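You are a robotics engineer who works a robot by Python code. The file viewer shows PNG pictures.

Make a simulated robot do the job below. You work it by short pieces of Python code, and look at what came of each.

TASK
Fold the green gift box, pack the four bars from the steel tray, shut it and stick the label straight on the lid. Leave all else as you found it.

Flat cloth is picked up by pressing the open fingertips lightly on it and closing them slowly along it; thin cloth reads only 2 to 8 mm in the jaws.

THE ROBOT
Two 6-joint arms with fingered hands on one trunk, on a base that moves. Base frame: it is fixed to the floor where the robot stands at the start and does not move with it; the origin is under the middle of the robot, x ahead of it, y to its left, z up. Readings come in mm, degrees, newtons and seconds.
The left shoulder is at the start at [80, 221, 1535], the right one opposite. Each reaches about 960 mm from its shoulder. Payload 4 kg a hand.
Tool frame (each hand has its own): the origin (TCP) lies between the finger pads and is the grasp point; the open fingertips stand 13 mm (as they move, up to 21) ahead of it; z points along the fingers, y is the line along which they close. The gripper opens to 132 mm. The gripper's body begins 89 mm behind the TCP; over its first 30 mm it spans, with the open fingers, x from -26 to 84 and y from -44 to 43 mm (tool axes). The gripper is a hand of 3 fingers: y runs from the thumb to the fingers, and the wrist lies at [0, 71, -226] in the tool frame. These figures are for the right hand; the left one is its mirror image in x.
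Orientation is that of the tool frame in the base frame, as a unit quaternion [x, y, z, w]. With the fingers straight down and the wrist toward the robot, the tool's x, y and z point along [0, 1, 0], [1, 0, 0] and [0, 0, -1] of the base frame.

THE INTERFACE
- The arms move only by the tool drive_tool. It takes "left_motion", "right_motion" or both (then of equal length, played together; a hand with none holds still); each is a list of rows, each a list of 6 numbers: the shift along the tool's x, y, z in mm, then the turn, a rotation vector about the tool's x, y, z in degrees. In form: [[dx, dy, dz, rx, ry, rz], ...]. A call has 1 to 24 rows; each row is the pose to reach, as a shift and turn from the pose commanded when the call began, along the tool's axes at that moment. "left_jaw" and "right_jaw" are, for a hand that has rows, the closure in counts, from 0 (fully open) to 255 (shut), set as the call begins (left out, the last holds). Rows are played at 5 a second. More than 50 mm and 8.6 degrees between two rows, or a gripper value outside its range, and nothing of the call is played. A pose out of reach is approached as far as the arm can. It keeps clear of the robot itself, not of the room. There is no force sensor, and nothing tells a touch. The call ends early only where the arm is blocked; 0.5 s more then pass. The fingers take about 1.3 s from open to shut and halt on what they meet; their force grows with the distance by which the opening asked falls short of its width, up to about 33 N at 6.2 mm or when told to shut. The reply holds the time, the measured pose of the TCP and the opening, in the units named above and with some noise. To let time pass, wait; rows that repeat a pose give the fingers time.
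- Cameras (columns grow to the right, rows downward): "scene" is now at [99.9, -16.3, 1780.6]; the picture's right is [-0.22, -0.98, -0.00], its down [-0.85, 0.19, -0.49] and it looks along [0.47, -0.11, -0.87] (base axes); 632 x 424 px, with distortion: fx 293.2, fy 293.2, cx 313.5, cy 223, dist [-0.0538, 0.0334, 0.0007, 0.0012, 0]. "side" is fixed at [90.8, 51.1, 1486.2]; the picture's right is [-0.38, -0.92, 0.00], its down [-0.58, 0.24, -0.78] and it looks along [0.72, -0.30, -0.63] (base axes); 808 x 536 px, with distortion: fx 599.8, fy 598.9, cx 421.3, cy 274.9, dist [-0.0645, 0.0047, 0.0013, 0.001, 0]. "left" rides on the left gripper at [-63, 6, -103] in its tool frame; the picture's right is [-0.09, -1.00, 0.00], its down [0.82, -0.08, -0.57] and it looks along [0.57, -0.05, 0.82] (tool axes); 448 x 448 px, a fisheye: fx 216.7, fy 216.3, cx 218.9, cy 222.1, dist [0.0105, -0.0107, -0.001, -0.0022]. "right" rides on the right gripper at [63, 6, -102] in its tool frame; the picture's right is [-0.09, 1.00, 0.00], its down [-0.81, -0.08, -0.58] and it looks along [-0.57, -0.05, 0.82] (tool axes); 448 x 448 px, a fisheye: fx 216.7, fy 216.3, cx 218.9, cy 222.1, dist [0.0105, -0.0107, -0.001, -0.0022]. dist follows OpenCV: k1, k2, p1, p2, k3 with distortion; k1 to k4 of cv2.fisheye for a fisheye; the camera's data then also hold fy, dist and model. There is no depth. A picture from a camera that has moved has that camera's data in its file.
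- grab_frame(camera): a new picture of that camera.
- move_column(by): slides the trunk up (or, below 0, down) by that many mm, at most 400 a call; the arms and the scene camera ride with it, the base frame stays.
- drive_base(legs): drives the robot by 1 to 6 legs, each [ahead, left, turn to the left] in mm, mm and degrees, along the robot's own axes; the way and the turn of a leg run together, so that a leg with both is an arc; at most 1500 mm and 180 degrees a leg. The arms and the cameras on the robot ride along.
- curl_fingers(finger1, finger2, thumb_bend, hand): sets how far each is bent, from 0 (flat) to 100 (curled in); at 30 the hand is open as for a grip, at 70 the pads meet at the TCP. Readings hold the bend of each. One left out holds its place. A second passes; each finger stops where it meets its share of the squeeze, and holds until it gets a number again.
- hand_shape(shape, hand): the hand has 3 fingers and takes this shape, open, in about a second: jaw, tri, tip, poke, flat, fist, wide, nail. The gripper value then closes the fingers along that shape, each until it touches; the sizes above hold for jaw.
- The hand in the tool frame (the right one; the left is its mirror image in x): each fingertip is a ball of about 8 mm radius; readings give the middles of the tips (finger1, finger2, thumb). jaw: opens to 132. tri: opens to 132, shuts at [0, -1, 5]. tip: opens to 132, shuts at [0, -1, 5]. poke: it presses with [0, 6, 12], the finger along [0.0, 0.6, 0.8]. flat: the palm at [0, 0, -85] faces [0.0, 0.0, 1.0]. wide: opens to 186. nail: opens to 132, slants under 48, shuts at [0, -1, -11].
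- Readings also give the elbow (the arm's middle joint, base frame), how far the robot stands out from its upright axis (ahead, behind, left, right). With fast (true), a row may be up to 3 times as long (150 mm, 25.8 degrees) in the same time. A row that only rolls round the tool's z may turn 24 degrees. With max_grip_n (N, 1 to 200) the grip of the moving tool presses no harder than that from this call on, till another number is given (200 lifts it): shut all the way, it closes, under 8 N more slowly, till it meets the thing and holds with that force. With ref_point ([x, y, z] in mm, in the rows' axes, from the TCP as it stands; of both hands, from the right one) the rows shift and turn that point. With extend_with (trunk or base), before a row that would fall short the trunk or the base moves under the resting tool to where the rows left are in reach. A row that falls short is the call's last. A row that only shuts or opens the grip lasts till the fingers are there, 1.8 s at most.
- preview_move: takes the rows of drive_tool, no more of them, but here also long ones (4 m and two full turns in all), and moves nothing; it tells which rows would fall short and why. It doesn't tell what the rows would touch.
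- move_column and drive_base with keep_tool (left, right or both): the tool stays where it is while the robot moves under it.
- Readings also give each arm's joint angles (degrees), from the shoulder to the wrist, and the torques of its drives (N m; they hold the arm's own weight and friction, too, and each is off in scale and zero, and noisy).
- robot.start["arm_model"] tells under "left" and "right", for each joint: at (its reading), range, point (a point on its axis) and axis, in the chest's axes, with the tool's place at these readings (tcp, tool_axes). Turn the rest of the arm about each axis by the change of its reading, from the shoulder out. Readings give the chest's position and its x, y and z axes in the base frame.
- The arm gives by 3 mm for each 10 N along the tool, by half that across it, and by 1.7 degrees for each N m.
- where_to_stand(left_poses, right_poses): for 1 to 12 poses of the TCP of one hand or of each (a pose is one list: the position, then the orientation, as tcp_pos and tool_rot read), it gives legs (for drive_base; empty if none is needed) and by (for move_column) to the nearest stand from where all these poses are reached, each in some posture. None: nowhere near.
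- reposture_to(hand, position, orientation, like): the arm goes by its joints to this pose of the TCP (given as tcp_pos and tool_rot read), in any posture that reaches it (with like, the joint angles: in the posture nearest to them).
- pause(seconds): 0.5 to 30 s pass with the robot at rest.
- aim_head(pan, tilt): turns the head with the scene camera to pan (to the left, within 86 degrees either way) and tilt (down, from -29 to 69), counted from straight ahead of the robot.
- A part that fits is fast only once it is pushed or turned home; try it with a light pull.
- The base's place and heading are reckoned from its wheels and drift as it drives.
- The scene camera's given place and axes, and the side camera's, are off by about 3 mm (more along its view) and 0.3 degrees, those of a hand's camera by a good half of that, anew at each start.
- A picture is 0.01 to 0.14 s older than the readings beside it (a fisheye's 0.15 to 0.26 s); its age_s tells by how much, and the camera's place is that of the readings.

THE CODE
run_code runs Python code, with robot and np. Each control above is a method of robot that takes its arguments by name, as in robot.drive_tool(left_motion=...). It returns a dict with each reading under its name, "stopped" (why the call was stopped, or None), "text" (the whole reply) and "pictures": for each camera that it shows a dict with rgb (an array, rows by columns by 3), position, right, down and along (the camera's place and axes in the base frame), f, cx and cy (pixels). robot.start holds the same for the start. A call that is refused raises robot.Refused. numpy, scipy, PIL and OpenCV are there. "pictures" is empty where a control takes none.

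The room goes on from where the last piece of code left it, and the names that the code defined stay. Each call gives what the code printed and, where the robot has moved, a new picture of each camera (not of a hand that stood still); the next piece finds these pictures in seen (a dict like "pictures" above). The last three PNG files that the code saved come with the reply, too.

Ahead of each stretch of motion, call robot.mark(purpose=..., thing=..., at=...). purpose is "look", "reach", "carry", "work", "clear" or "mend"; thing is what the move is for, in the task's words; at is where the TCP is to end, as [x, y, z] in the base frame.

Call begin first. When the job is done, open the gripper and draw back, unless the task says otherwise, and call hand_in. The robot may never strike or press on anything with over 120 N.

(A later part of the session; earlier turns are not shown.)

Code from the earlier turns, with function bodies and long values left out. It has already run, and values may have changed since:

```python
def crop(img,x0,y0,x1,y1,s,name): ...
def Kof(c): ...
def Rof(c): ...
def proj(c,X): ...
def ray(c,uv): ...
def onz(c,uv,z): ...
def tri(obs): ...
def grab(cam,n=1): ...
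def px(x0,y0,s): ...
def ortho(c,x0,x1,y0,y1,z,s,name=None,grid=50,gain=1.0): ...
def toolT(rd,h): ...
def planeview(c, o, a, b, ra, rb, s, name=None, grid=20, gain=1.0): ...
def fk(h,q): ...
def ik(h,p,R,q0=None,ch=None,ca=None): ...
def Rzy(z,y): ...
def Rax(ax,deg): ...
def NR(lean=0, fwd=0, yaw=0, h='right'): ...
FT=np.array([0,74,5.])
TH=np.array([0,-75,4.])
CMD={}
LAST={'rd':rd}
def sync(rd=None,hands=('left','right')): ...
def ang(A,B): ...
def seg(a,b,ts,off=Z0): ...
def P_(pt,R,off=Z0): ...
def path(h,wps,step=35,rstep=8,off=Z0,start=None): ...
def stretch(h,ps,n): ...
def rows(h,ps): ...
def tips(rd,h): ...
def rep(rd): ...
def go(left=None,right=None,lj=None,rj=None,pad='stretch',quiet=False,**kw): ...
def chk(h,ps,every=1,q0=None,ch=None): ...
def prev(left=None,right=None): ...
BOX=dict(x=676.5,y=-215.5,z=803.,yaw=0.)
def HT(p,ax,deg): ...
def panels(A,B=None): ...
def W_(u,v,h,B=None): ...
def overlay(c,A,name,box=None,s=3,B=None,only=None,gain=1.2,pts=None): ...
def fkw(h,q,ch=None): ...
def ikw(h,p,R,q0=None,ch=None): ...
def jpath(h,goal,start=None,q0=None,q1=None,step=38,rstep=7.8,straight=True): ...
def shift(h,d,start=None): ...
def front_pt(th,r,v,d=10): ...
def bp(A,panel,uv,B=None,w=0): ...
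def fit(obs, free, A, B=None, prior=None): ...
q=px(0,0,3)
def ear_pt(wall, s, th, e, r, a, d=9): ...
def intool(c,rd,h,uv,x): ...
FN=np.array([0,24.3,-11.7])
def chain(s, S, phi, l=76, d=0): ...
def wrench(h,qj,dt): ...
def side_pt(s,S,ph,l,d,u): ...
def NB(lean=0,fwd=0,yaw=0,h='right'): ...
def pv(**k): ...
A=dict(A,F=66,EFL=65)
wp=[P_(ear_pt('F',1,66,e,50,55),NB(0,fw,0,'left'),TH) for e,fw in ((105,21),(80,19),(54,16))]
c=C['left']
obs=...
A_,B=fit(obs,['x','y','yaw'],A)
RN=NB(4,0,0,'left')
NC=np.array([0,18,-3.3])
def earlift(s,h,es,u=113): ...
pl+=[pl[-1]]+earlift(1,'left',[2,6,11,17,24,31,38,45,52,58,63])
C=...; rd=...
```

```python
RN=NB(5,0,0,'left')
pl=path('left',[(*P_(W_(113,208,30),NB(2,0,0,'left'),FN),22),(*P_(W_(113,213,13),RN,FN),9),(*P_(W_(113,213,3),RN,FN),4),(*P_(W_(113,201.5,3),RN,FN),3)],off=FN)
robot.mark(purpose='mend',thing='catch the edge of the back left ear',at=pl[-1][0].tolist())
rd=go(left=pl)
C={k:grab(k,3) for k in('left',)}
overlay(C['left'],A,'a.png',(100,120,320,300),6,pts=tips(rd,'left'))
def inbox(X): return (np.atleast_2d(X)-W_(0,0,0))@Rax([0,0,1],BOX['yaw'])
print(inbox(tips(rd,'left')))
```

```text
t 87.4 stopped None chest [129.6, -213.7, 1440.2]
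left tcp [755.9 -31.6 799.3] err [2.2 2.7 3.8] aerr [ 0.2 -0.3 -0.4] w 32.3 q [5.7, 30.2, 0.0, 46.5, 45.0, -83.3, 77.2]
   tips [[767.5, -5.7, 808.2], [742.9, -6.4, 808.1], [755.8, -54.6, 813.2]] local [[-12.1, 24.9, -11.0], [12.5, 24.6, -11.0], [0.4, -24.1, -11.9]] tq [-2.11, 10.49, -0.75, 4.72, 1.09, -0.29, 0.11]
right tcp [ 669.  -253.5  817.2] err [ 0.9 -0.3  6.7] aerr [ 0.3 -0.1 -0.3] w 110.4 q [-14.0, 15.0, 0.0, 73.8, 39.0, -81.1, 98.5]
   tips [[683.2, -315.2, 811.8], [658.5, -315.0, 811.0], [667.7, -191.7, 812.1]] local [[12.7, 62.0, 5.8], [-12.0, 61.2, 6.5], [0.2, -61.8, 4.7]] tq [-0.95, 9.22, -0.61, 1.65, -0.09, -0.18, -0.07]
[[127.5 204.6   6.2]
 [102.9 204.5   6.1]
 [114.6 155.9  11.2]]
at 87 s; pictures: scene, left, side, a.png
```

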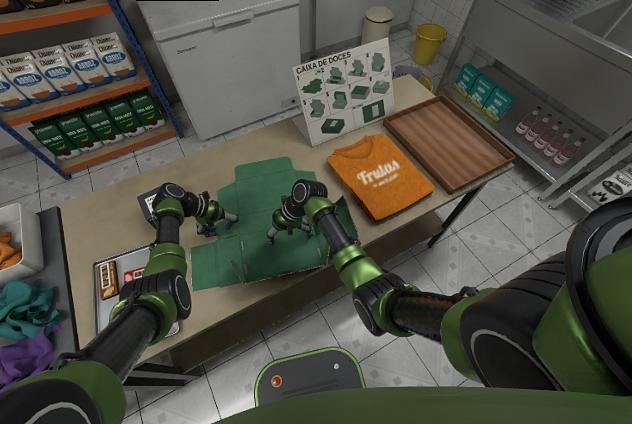

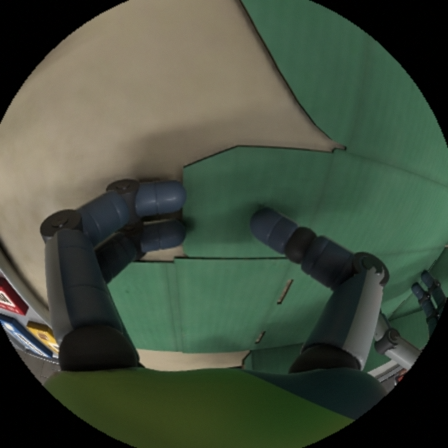

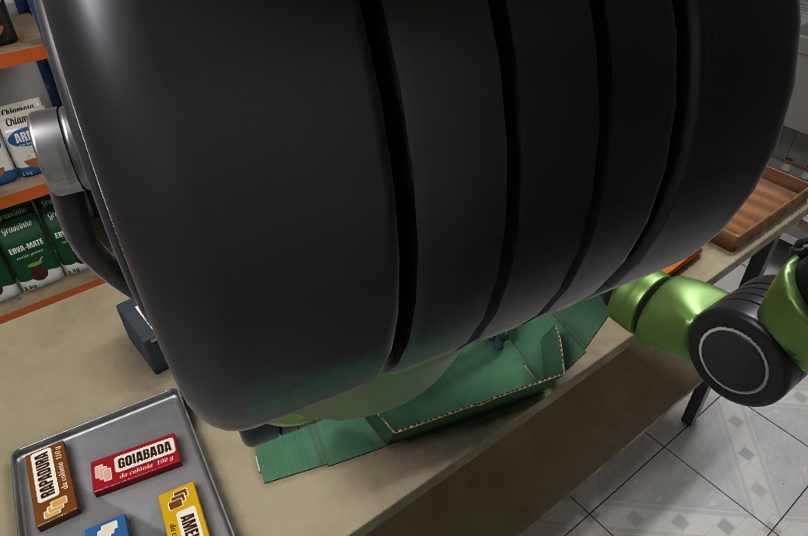

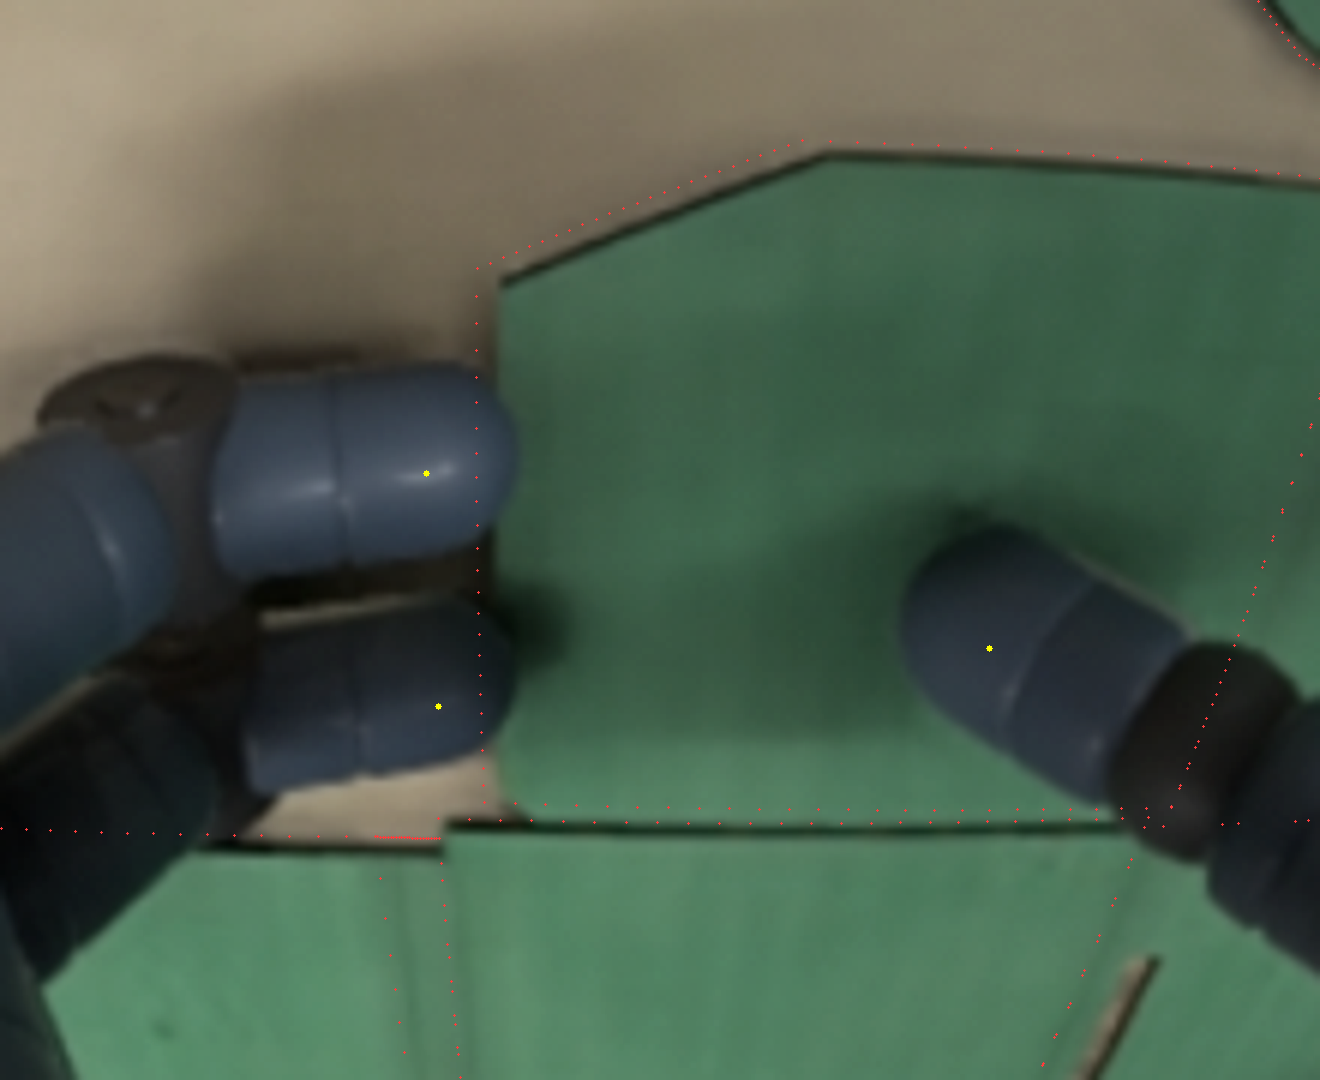

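```python
rd=go(left=path('left',[(*P_(W_(113,197.5,3.5),RN,FN),2)],off=FN))
print(inbox(tips(rd,'left')))
c1=grab('left',2)
def earlift(s,h,es,r0,dr=1.5,u=113,hh=-1.0):
    out=[]
    for e in es:
        rr=r0-np.interp(e,[0,50],[0,dr]); t=np.radians(e)
        out.append(P_(W_(u,s*(123.5+rr*np.cos(t)),hh-2*np.exp(-e/4)+rr*np.sin(t)),NB(np.interp(e,[0,10,70],[5,4,-26]),0,0,h),NC))
    return out
r0=inbox(CMD['left'][0]+CMD['left'][1]@NC)[0][1]-123.5; print('r0',r0)
rd=go(left=earlift(1,'left',[2,5,9,14],r0))
print(inbox(tips(rd,'left')))
C={k:grab(k,3) for k in('left',)}
overlay(c1,A,'a.png',(100,120,320,300),5)
overlay(C['left'],dict(A,EBL=14),'b.png',(100,120,380,300),4,pts=tips(rd,'left'))
```

```text
t 88.7 stopped None chest [130.1, -212.7, 1440.0]
left tcp [756.8 -33.3 800.2] err [3.  5.  4.2] aerr [ 0.2 -0.3 -0.4] w 35.1 q [5.4, 30.2, 0.0, 46.5, 45.0, -83.1, 77.5]
   tips [[768.6, -5.5, 808.5], [744.3, -6.1, 808.1], [756.9, -59.1, 814.3]] local [[-12.3, 26.8, -10.5], [12.0, 26.6, -10.2], [0.2, -26.9, -11.9]] tq [-6.25, 9.95, -0.62, 4.24, 1.96, -0.43, 0.19]
right tcp [ 668.9 -253.3  817.1] err [ 0.8 -0.1  6.6] aerr [ 0.3 -0.1 -0.3] w 110.5 q [-14.0, 15.0, 0.0, 73.8, 39.1, -81.1, 98.5]
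   tips [[683.1, -315.0, 811.7], [658.4, -314.8, 810.9], [667.6, -191.5, 812.0]] local [[12.7, 62.0, 5.8], [-12.0, 61.2, 6.5], [0.2, -61.8, 4.7]] tq [-1.46, 9.16, -0.55, 2.01, -0.07, -0.11, -0.11]
[[128.5 204.7   6.5]
 [104.2 204.7   6.1]
 [115.7 151.4  12.3]]
r0 66.99186516294168
t 90.1 stopped None chest [131.8, -212.8, 1440.7]
left tcp [756.9 -37.7 814.9] err [3.  2.9 0.5] aerr [-0.1 -0.2 -0.2] w 33.9 q [3.9, 28.3, 0.0, 53.0, 42.2, -85.0, 82.0]
   tips [[768.7, -13.0, 824.9], [744.2, -11.9, 824.5], [756.6, -63.4, 828.2]] local [[-12.3, 24.1, -10.8], [12.2, 25.7, -10.6], [0.7, -26.2, -12.4]] tq [-2.66, 12.97, -0.8, 8.09, 1.69, -0.58, 0.54]
right tcp [ 668.9 -254.2  816.8] err [ 0.8 -1.   6.3] aerr [ 0.4 -0.3 -0.1] w 111.6 q [-14.0, 14.8, 0.0, 74.1, 39.2, -81.2, 98.6]
   tips [[682.3, -316.8, 811.9], [658.8, -318.6, 811.4], [666.9, -191.3, 811.5]] local [[11.7, 62.9, 5.2], [-11.8, 64.1, 5.6], [-0.4, -63.0, 5.0]] tq [-1.28, 9.59, -0.41, 2.63, -0.03, 0.18, -0.29]
[[128.5 197.2  22.9]
 [104.  198.9  22.5]
 [115.3 147.1  26.2]]
at 90 s; pictures: scene, left, side, a.png, b.png
```

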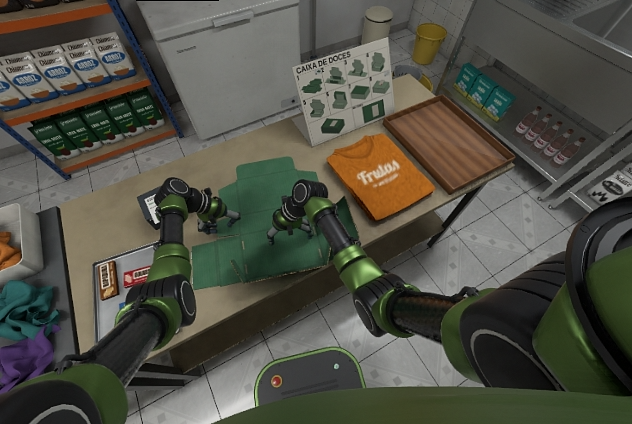

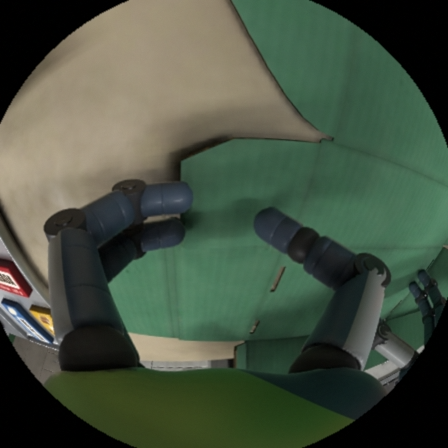

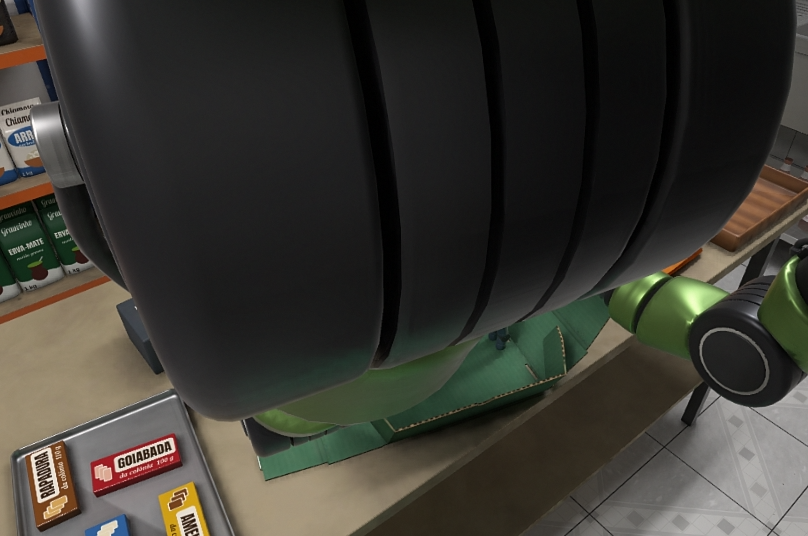

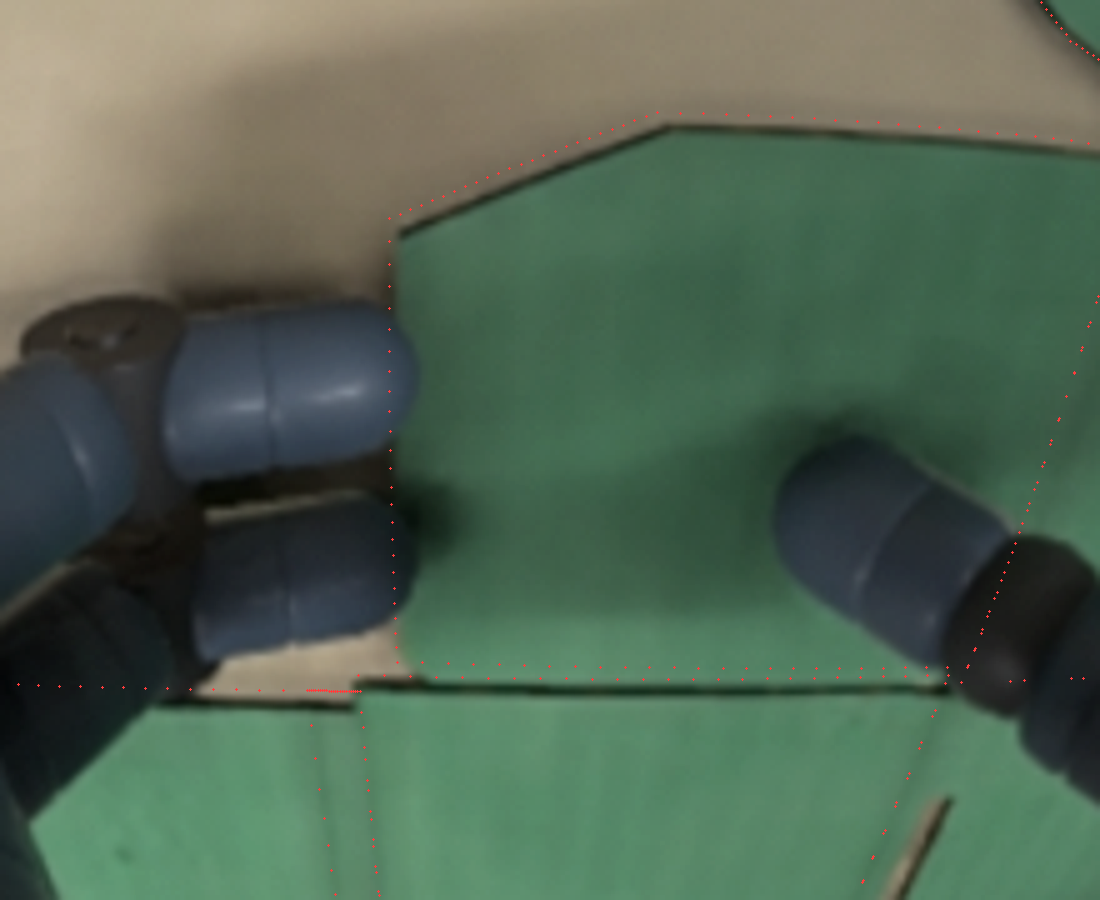

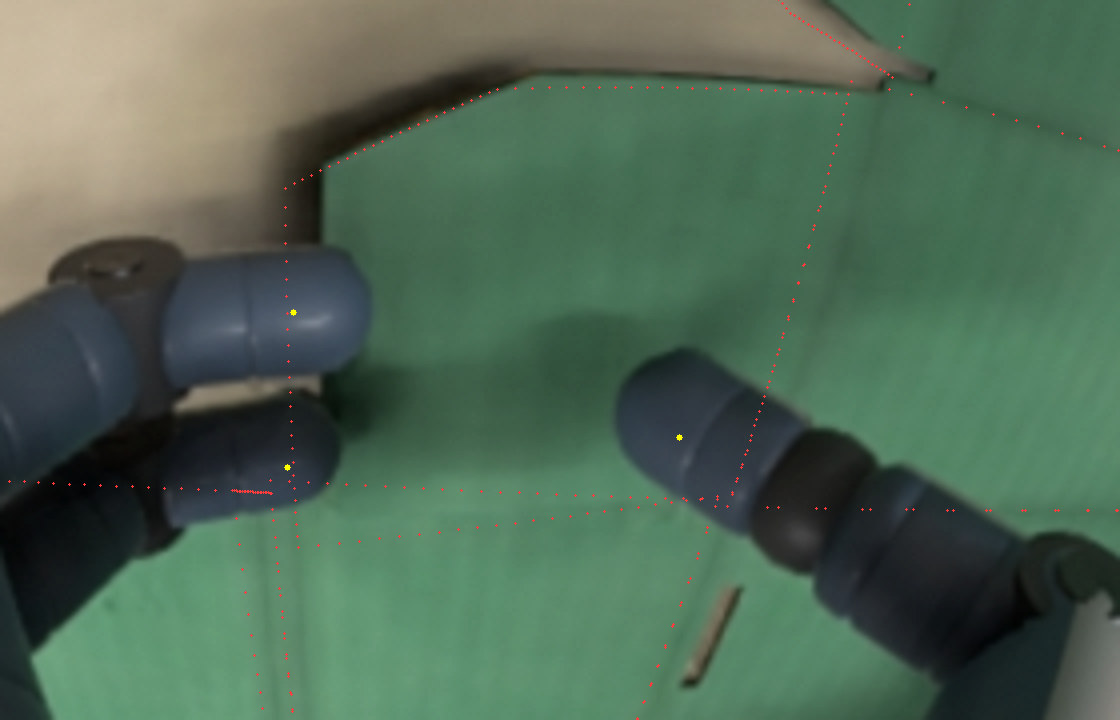

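```python
c=C['left']; q4=px(100,120,4)
obs=[(c,'base',(59,120.5),q4(735,588)),(c,'base',(26,120.5),q4(692,684)),(c,'B',(159,123.5),q4(883,92)),(c,'EBL',(143,201),q4(323,163)),(c,'EBL',(155,176),q4(535,75))]
A_,B=fit(obs,['x','y','yaw','EBL'],dict(A,EBL=13)); BOX.update(B)
X=inbox(CMD['left'][0]+CMD['left'][1]@NC)[0]; r0=np.hypot(X[1]-123.5,X[2]+1); print(X,r0,np.degrees(np.arctan2(X[2]+1,X[1]-123.5)))
pl=earlift(1,'left',[18,24,31,38,45,52,58,64],r0,dr=0,u=X[0])
robot.mark(purpose='work',thing='lift the back left ear',at=pl[-1][0].tolist())
rd=go(left=pl)
C={k:grab(k,3) for k in('left',)}
overlay(C['left'],dict(A,EBL=64),'a.png',pts=tips(rd,'left'))
```

```text
{'x': 644.4, 'y': -217.5, 'yaw': 0.9, 'EBL': 9.1} rms 0.17 max 0.4
[111.9 193.3  15. ] 71.60709991249713 12.948027864245628
t 92.3 stopped None chest [131.4, -214.8, 1441.0]
left tcp [755.7 -76.  854.7] err [ 1.4  0.2 -0.6] aerr [-0.2 -0.1 -0.2] w 33.8 q [-10.6, 28.3, 0.0, 62.0, 16.7, -86.7, 101.2]
   tips [[767.2, -57.8, 874.1], [743.8, -58.8, 874.1], [755.3, -105.0, 856.0]] local [[-11.8, 24.2, -10.8], [11.7, 23.5, -11.2], [0.7, -26.2, -12.4]] tq [0.88, 14.25, -0.58, 9.52, 0.29, -0.22, 0.29]
right tcp [ 669.2 -253.3  816.3] err [ 1.1 -0.1  5.8] aerr [ 0.4 -0.3 -0.1] w 111.4 q [-14.0, 14.8, 0.0, 74.1, 39.1, -81.1, 98.7]
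   tips [[682.6, -315.9, 811.4], [659.3, -316.6, 812.3], [667.2, -190.4, 811.0]] local [[11.7, 62.9, 5.2], [-11.6, 63.0, 4.2], [-0.4, -63.0, 5.0]] tq [-0.69, 9.35, -0.7, 2.24, -0.01, 0.13, -0.32]
at 92 s; pictures: scene, left, side, a.png
```

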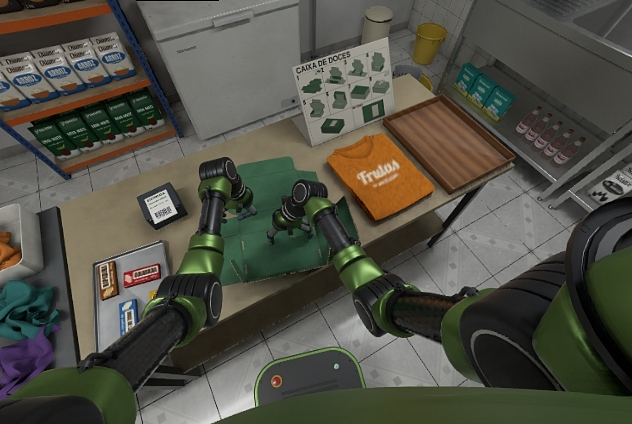

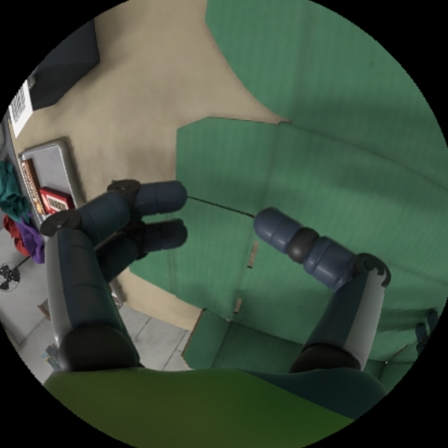

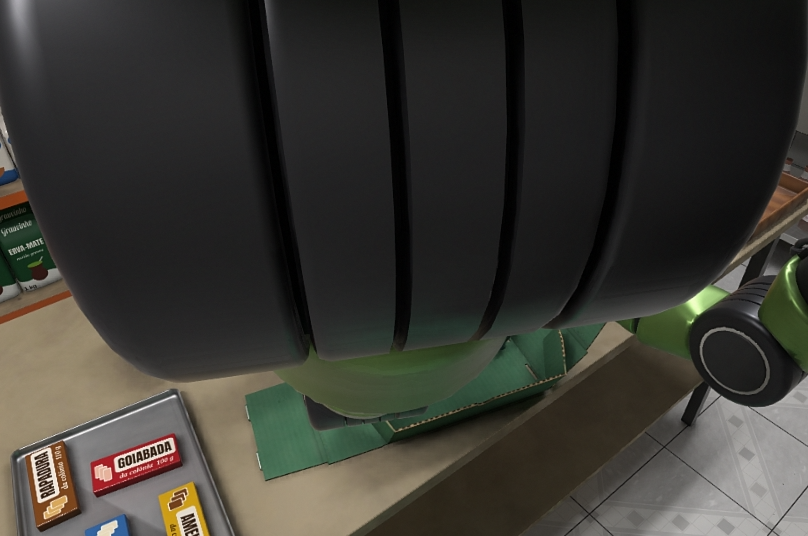

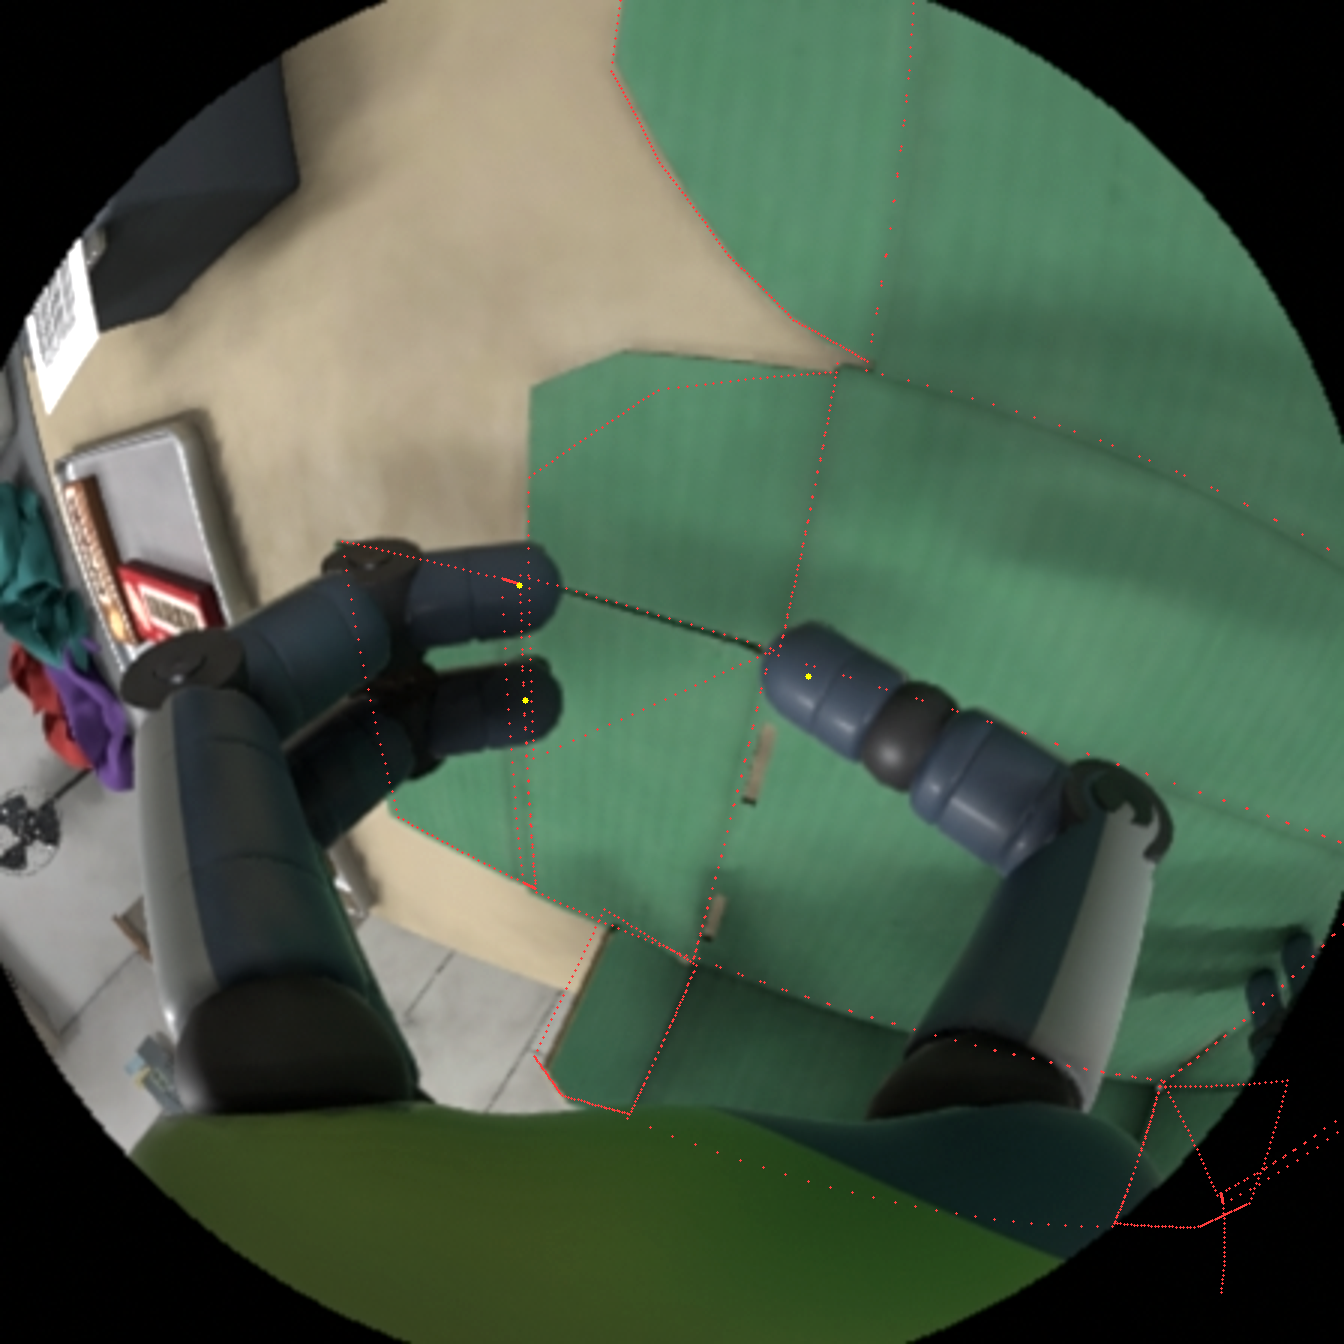

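```python
import inspect
cs=grab('scene',3); cl=grab('left',2); cr=grab('right',2)
overlay(cs,A,'a.png',s=2); overlay(cl,A,'b.png',s=2); overlay(cr,A,'c.png',s=2)
```

```text
at 92 s; pictures: a.png, b.png, c.png
```

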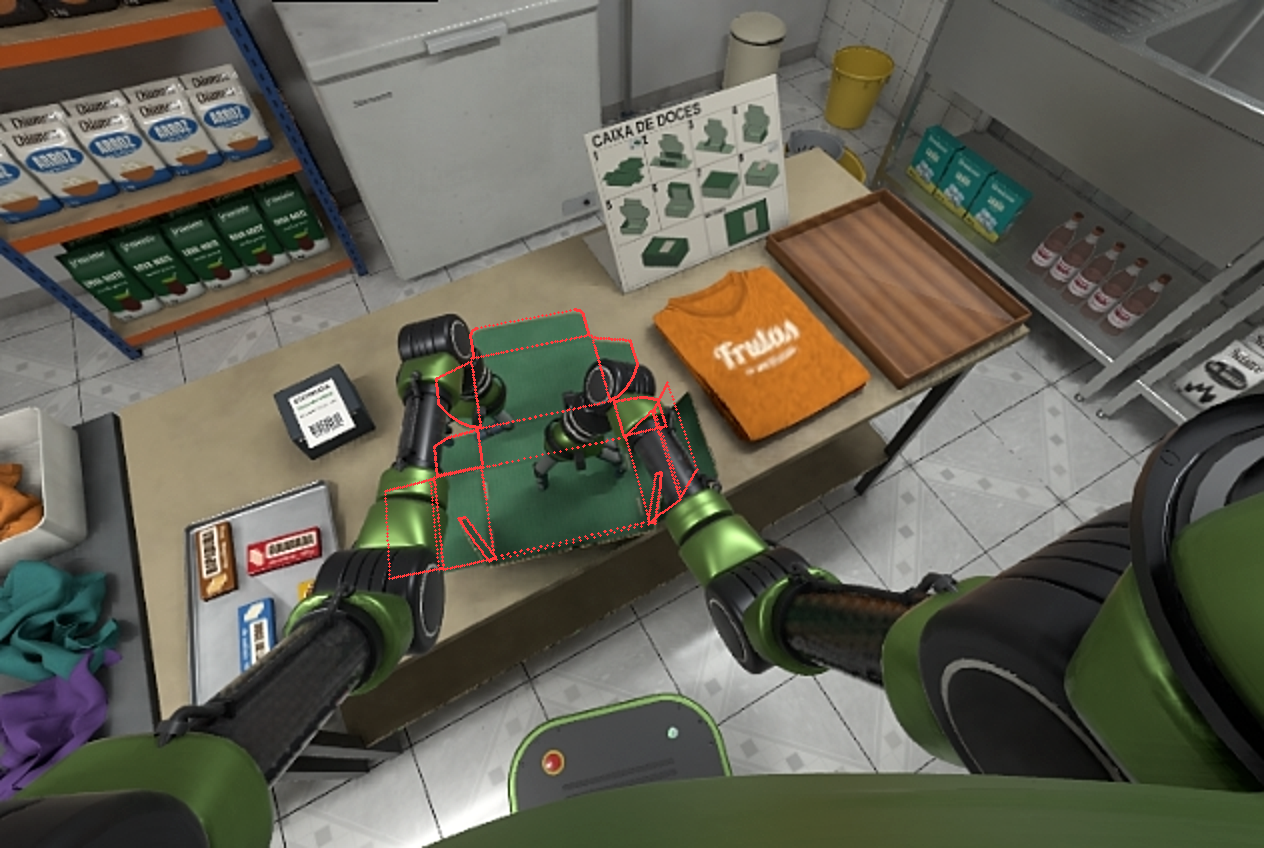

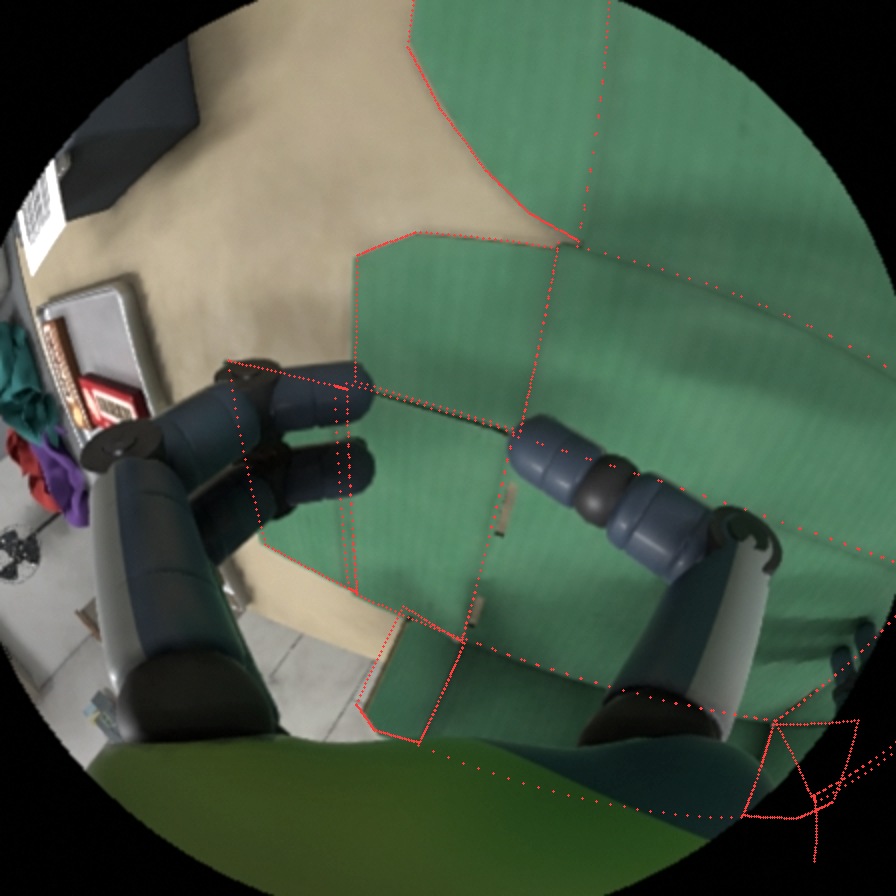

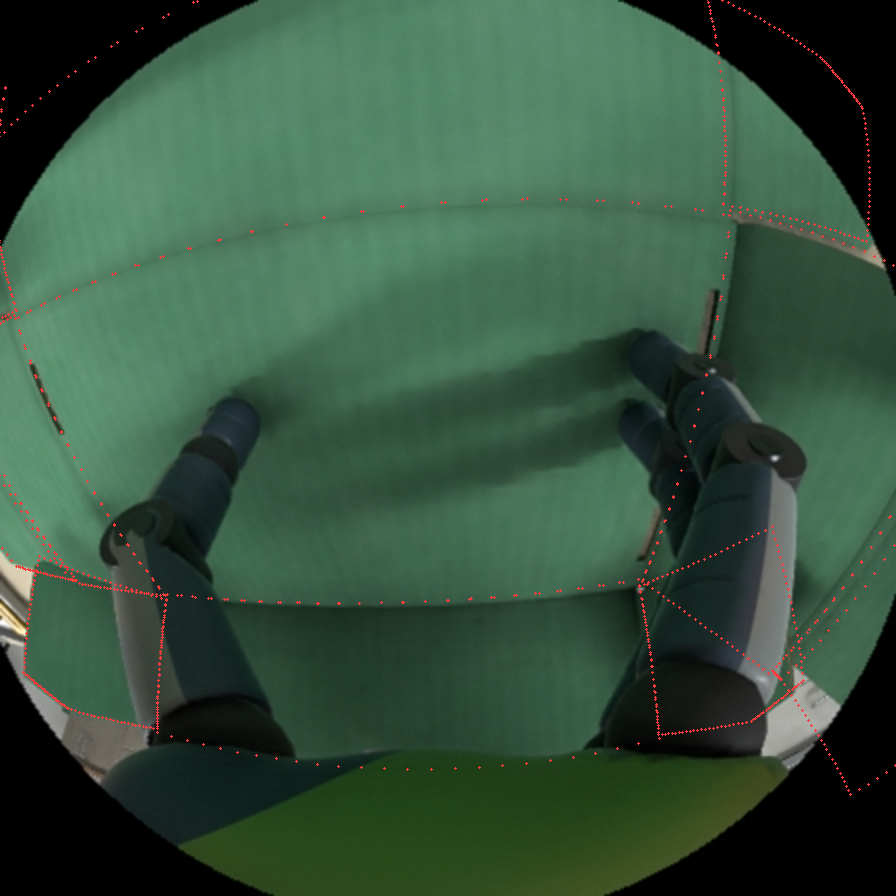

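```python
overlay(cs,A,'a.png',box=(270,160,390,290),s=8,gain=1.5)
overlay(cs,None,'b.png',box=(180,220,380,310),s=6,gain=1.6)
def DB(fwd=0,roll=0,yaw=0):
    # default orientation (thumb toward the robot), body leaning toward the robot by fwd
    return Rax([0,0,1],BOX['yaw']+yaw)@Rax([1,0,0],roll)@Rax([0,1,0],-fwd)@Rzy([0,0,-1],[1,0,0])
for v in (20,40,60):
    for fw in (24,30):
        R=DB(fw); p=front_pt(66,58,v,d=0)
        print(v,fw,p,ikw('left',p,R))
F1=np.array([0,40,5.])
for lean in (20,30,40,45):
    for fw in (0,5):
        R=NB(lean,fw); T=P_(W_(118,-210,12),R,F1); print(lean,fw,ikw('right',*T))
```

```text
20 24 [ 539.6 -199.1  855. ] (array([ -33.8,   -2.1,    0. ,  102.5,    9.9, -113.4,   37.9]), np.float64(8.44581018170134e-12))
20 30 [ 539.6 -199.1  855. ] (array([ -36.2,   -5.1,    0. ,  104.9,    6.4, -107.8,   38.9]), np.float64(1.8132308656050845e-11))
40 24 [ 539.3 -179.1  855. ] (array([ -31.2,   -3.8,    0. ,  104.2,    9.3, -113.9,   35.2]), np.float64(2.451356282247977e-13))
40 30 [ 539.3 -179.1  855. ] (array([ -33.4,   -6.9,    0. ,  106.7,    6. , -108.1,   36.1]), np.float64(1.3595033807320033e-13))
60 24 [ 539.  -159.1  855. ] (array([ -28.4,   -5.3,    0. ,  105.8,    8.6, -114.4,   32.2]), np.float64(5.779763756764966e-13))
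60 30 [ 539.  -159.1  855. ] (array([ -30.5,   -8.6,    0. ,  108.3,    5.5, -108.3,   33.1]), np.float64(5.447759156761391e-13))
20 0 (array([  9.6,  37.8,   0. ,  32.9,  58.3, -89.4,  68. ]), np.float64(6.089023811924826e-13))
20 5 (array([ 10. ,  32.2,   0. ,  42.7,  59.1, -89.5,  67.1]), np.float64(3.098649850553105e-13))
30 0 (array([ 12.9,  46.6,   0. ,  12.1,  65.7, -90.1,  55.8]), np.float64(4.7664028619219705))
30 5 (array([ 13.4,  39.6,   0. ,  25.1,  66.6, -92.5,  56.8]), np.float64(6.028005047136971e-12))
40 0 (array([ 15.5,  45.2,   0. ,  12.1,  71.9, -94.3,  53.3]), np.float64(19.87605693468165))
40 5 (array([ 16. ,  44.6,   0. ,  12.1,  72.3, -95.1,  48.3]), np.float64(13.544996333813485))
45 0 (array([ 16.7,  44.5,   0. ,  12.1,  74.9, -96.2,  52.5]), np.float64(28.152894226699967))
45 5 (array([ 17.1,  43.9,   0. ,  12.1,  75. , -97.2,  47.4]), np.float64(22.578055634128216))
at 92 s; pictures: a.png, b.png
```

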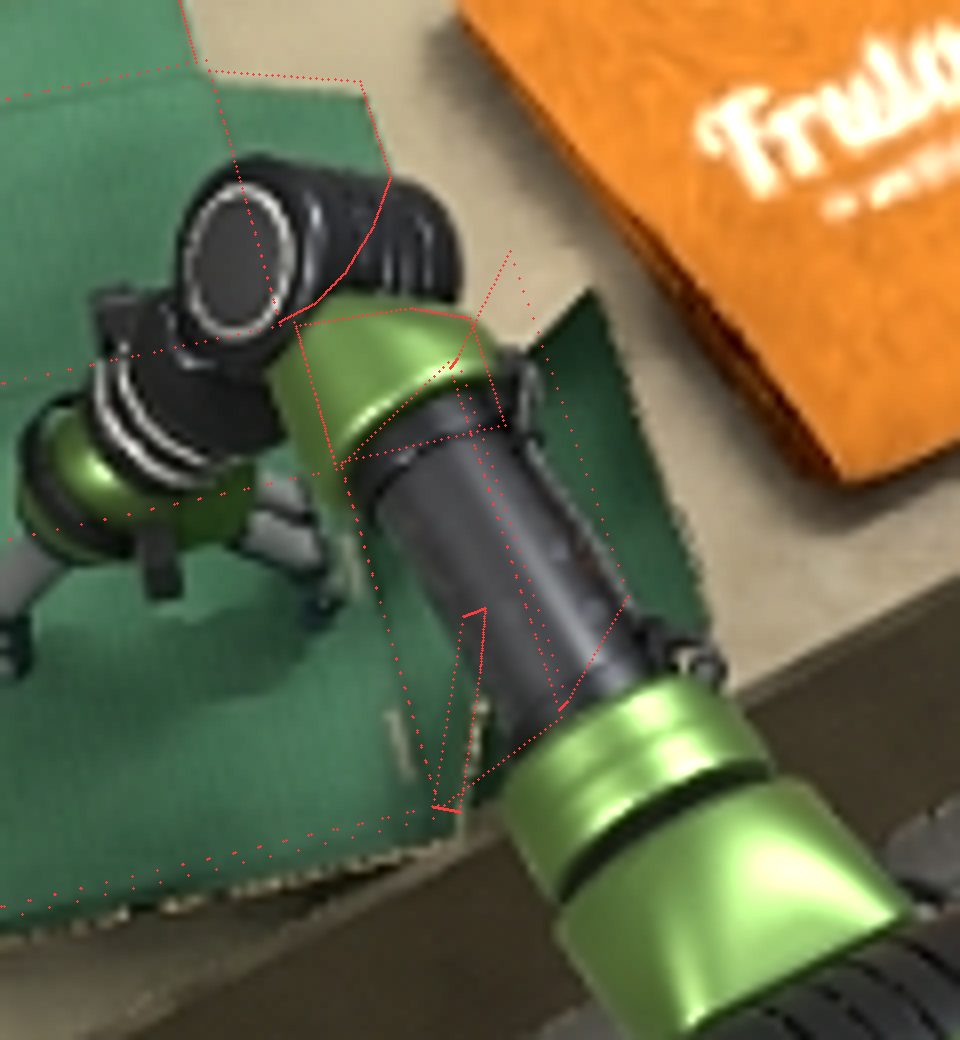

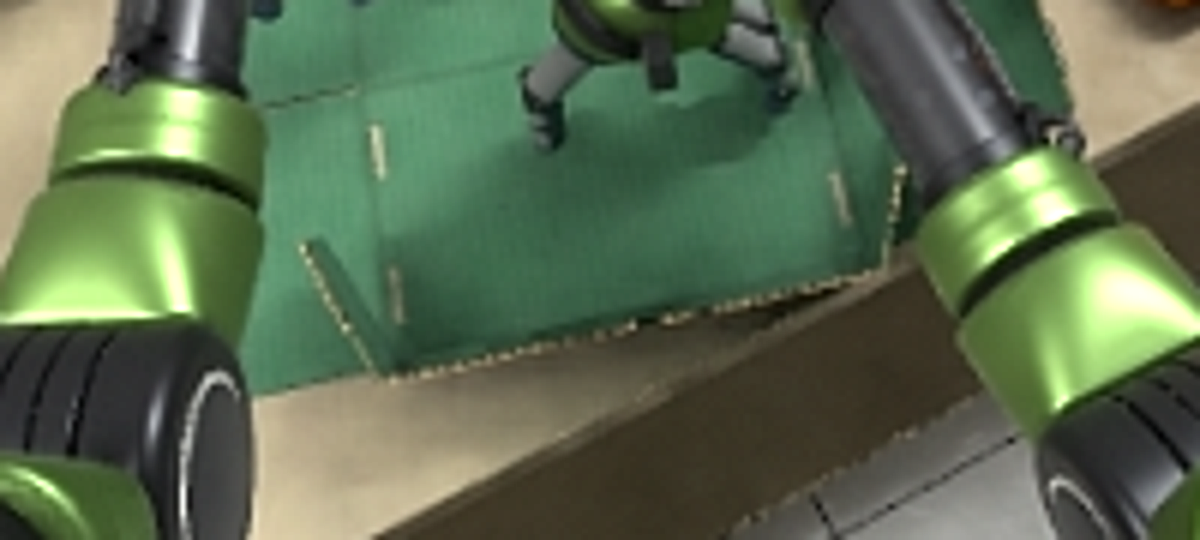

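```python
q=px(270,160,8); q2=px(180,220,6); q3=px(0,0,2)
obs=[(cs,'DR',(288,-186),q(366,97)),(cs,'DR',(312,-117),q(215,88)),(cs,'IR',(76.5,-289),q(595,288)),(cs,'IR',((76.5,-289),(-76.5,-289)),q(712,620)),
 (cs,'F',(-160,-123.5),q2(884,268)),(cs,'F',(-160,123.5),q2(380,378)),(cs,'base',(43,120.5),q2(377,150)),(cs,'base',(-43,120.5),q2(396,295)),(cs,'base',(-43,-120.5),q2(840,198)),(cs,'EFL',(-143,201),q2(305,245)),(cs,'EFR',(-143,-201),q2(900,170))]
A2,B2=fit(obs,['x','y','yaw','SR','IR','F','EFL','EFR'],A)
overlay(cs,A2,'a.png',box=(180,140,390,310),s=5,gain=1.5,B=B2)
cl3=overlay(cl,None,'b.png',box=(120,250,448,448),s=4,gain=1.6)
overlay(cl,A2,'c.png',box=(120,250,448,448),s=4,gain=1.6)
```

```text
{'x': 636.7, 'y': -212.8, 'yaw': -0.4, 'SR': 50.2, 'IR': -9.9, 'F': 60.4, 'EFL': 73.5, 'EFR': 65.9} rms 4.31 max 16.3
at 92 s; pictures: a.png, b.png, c.png
```

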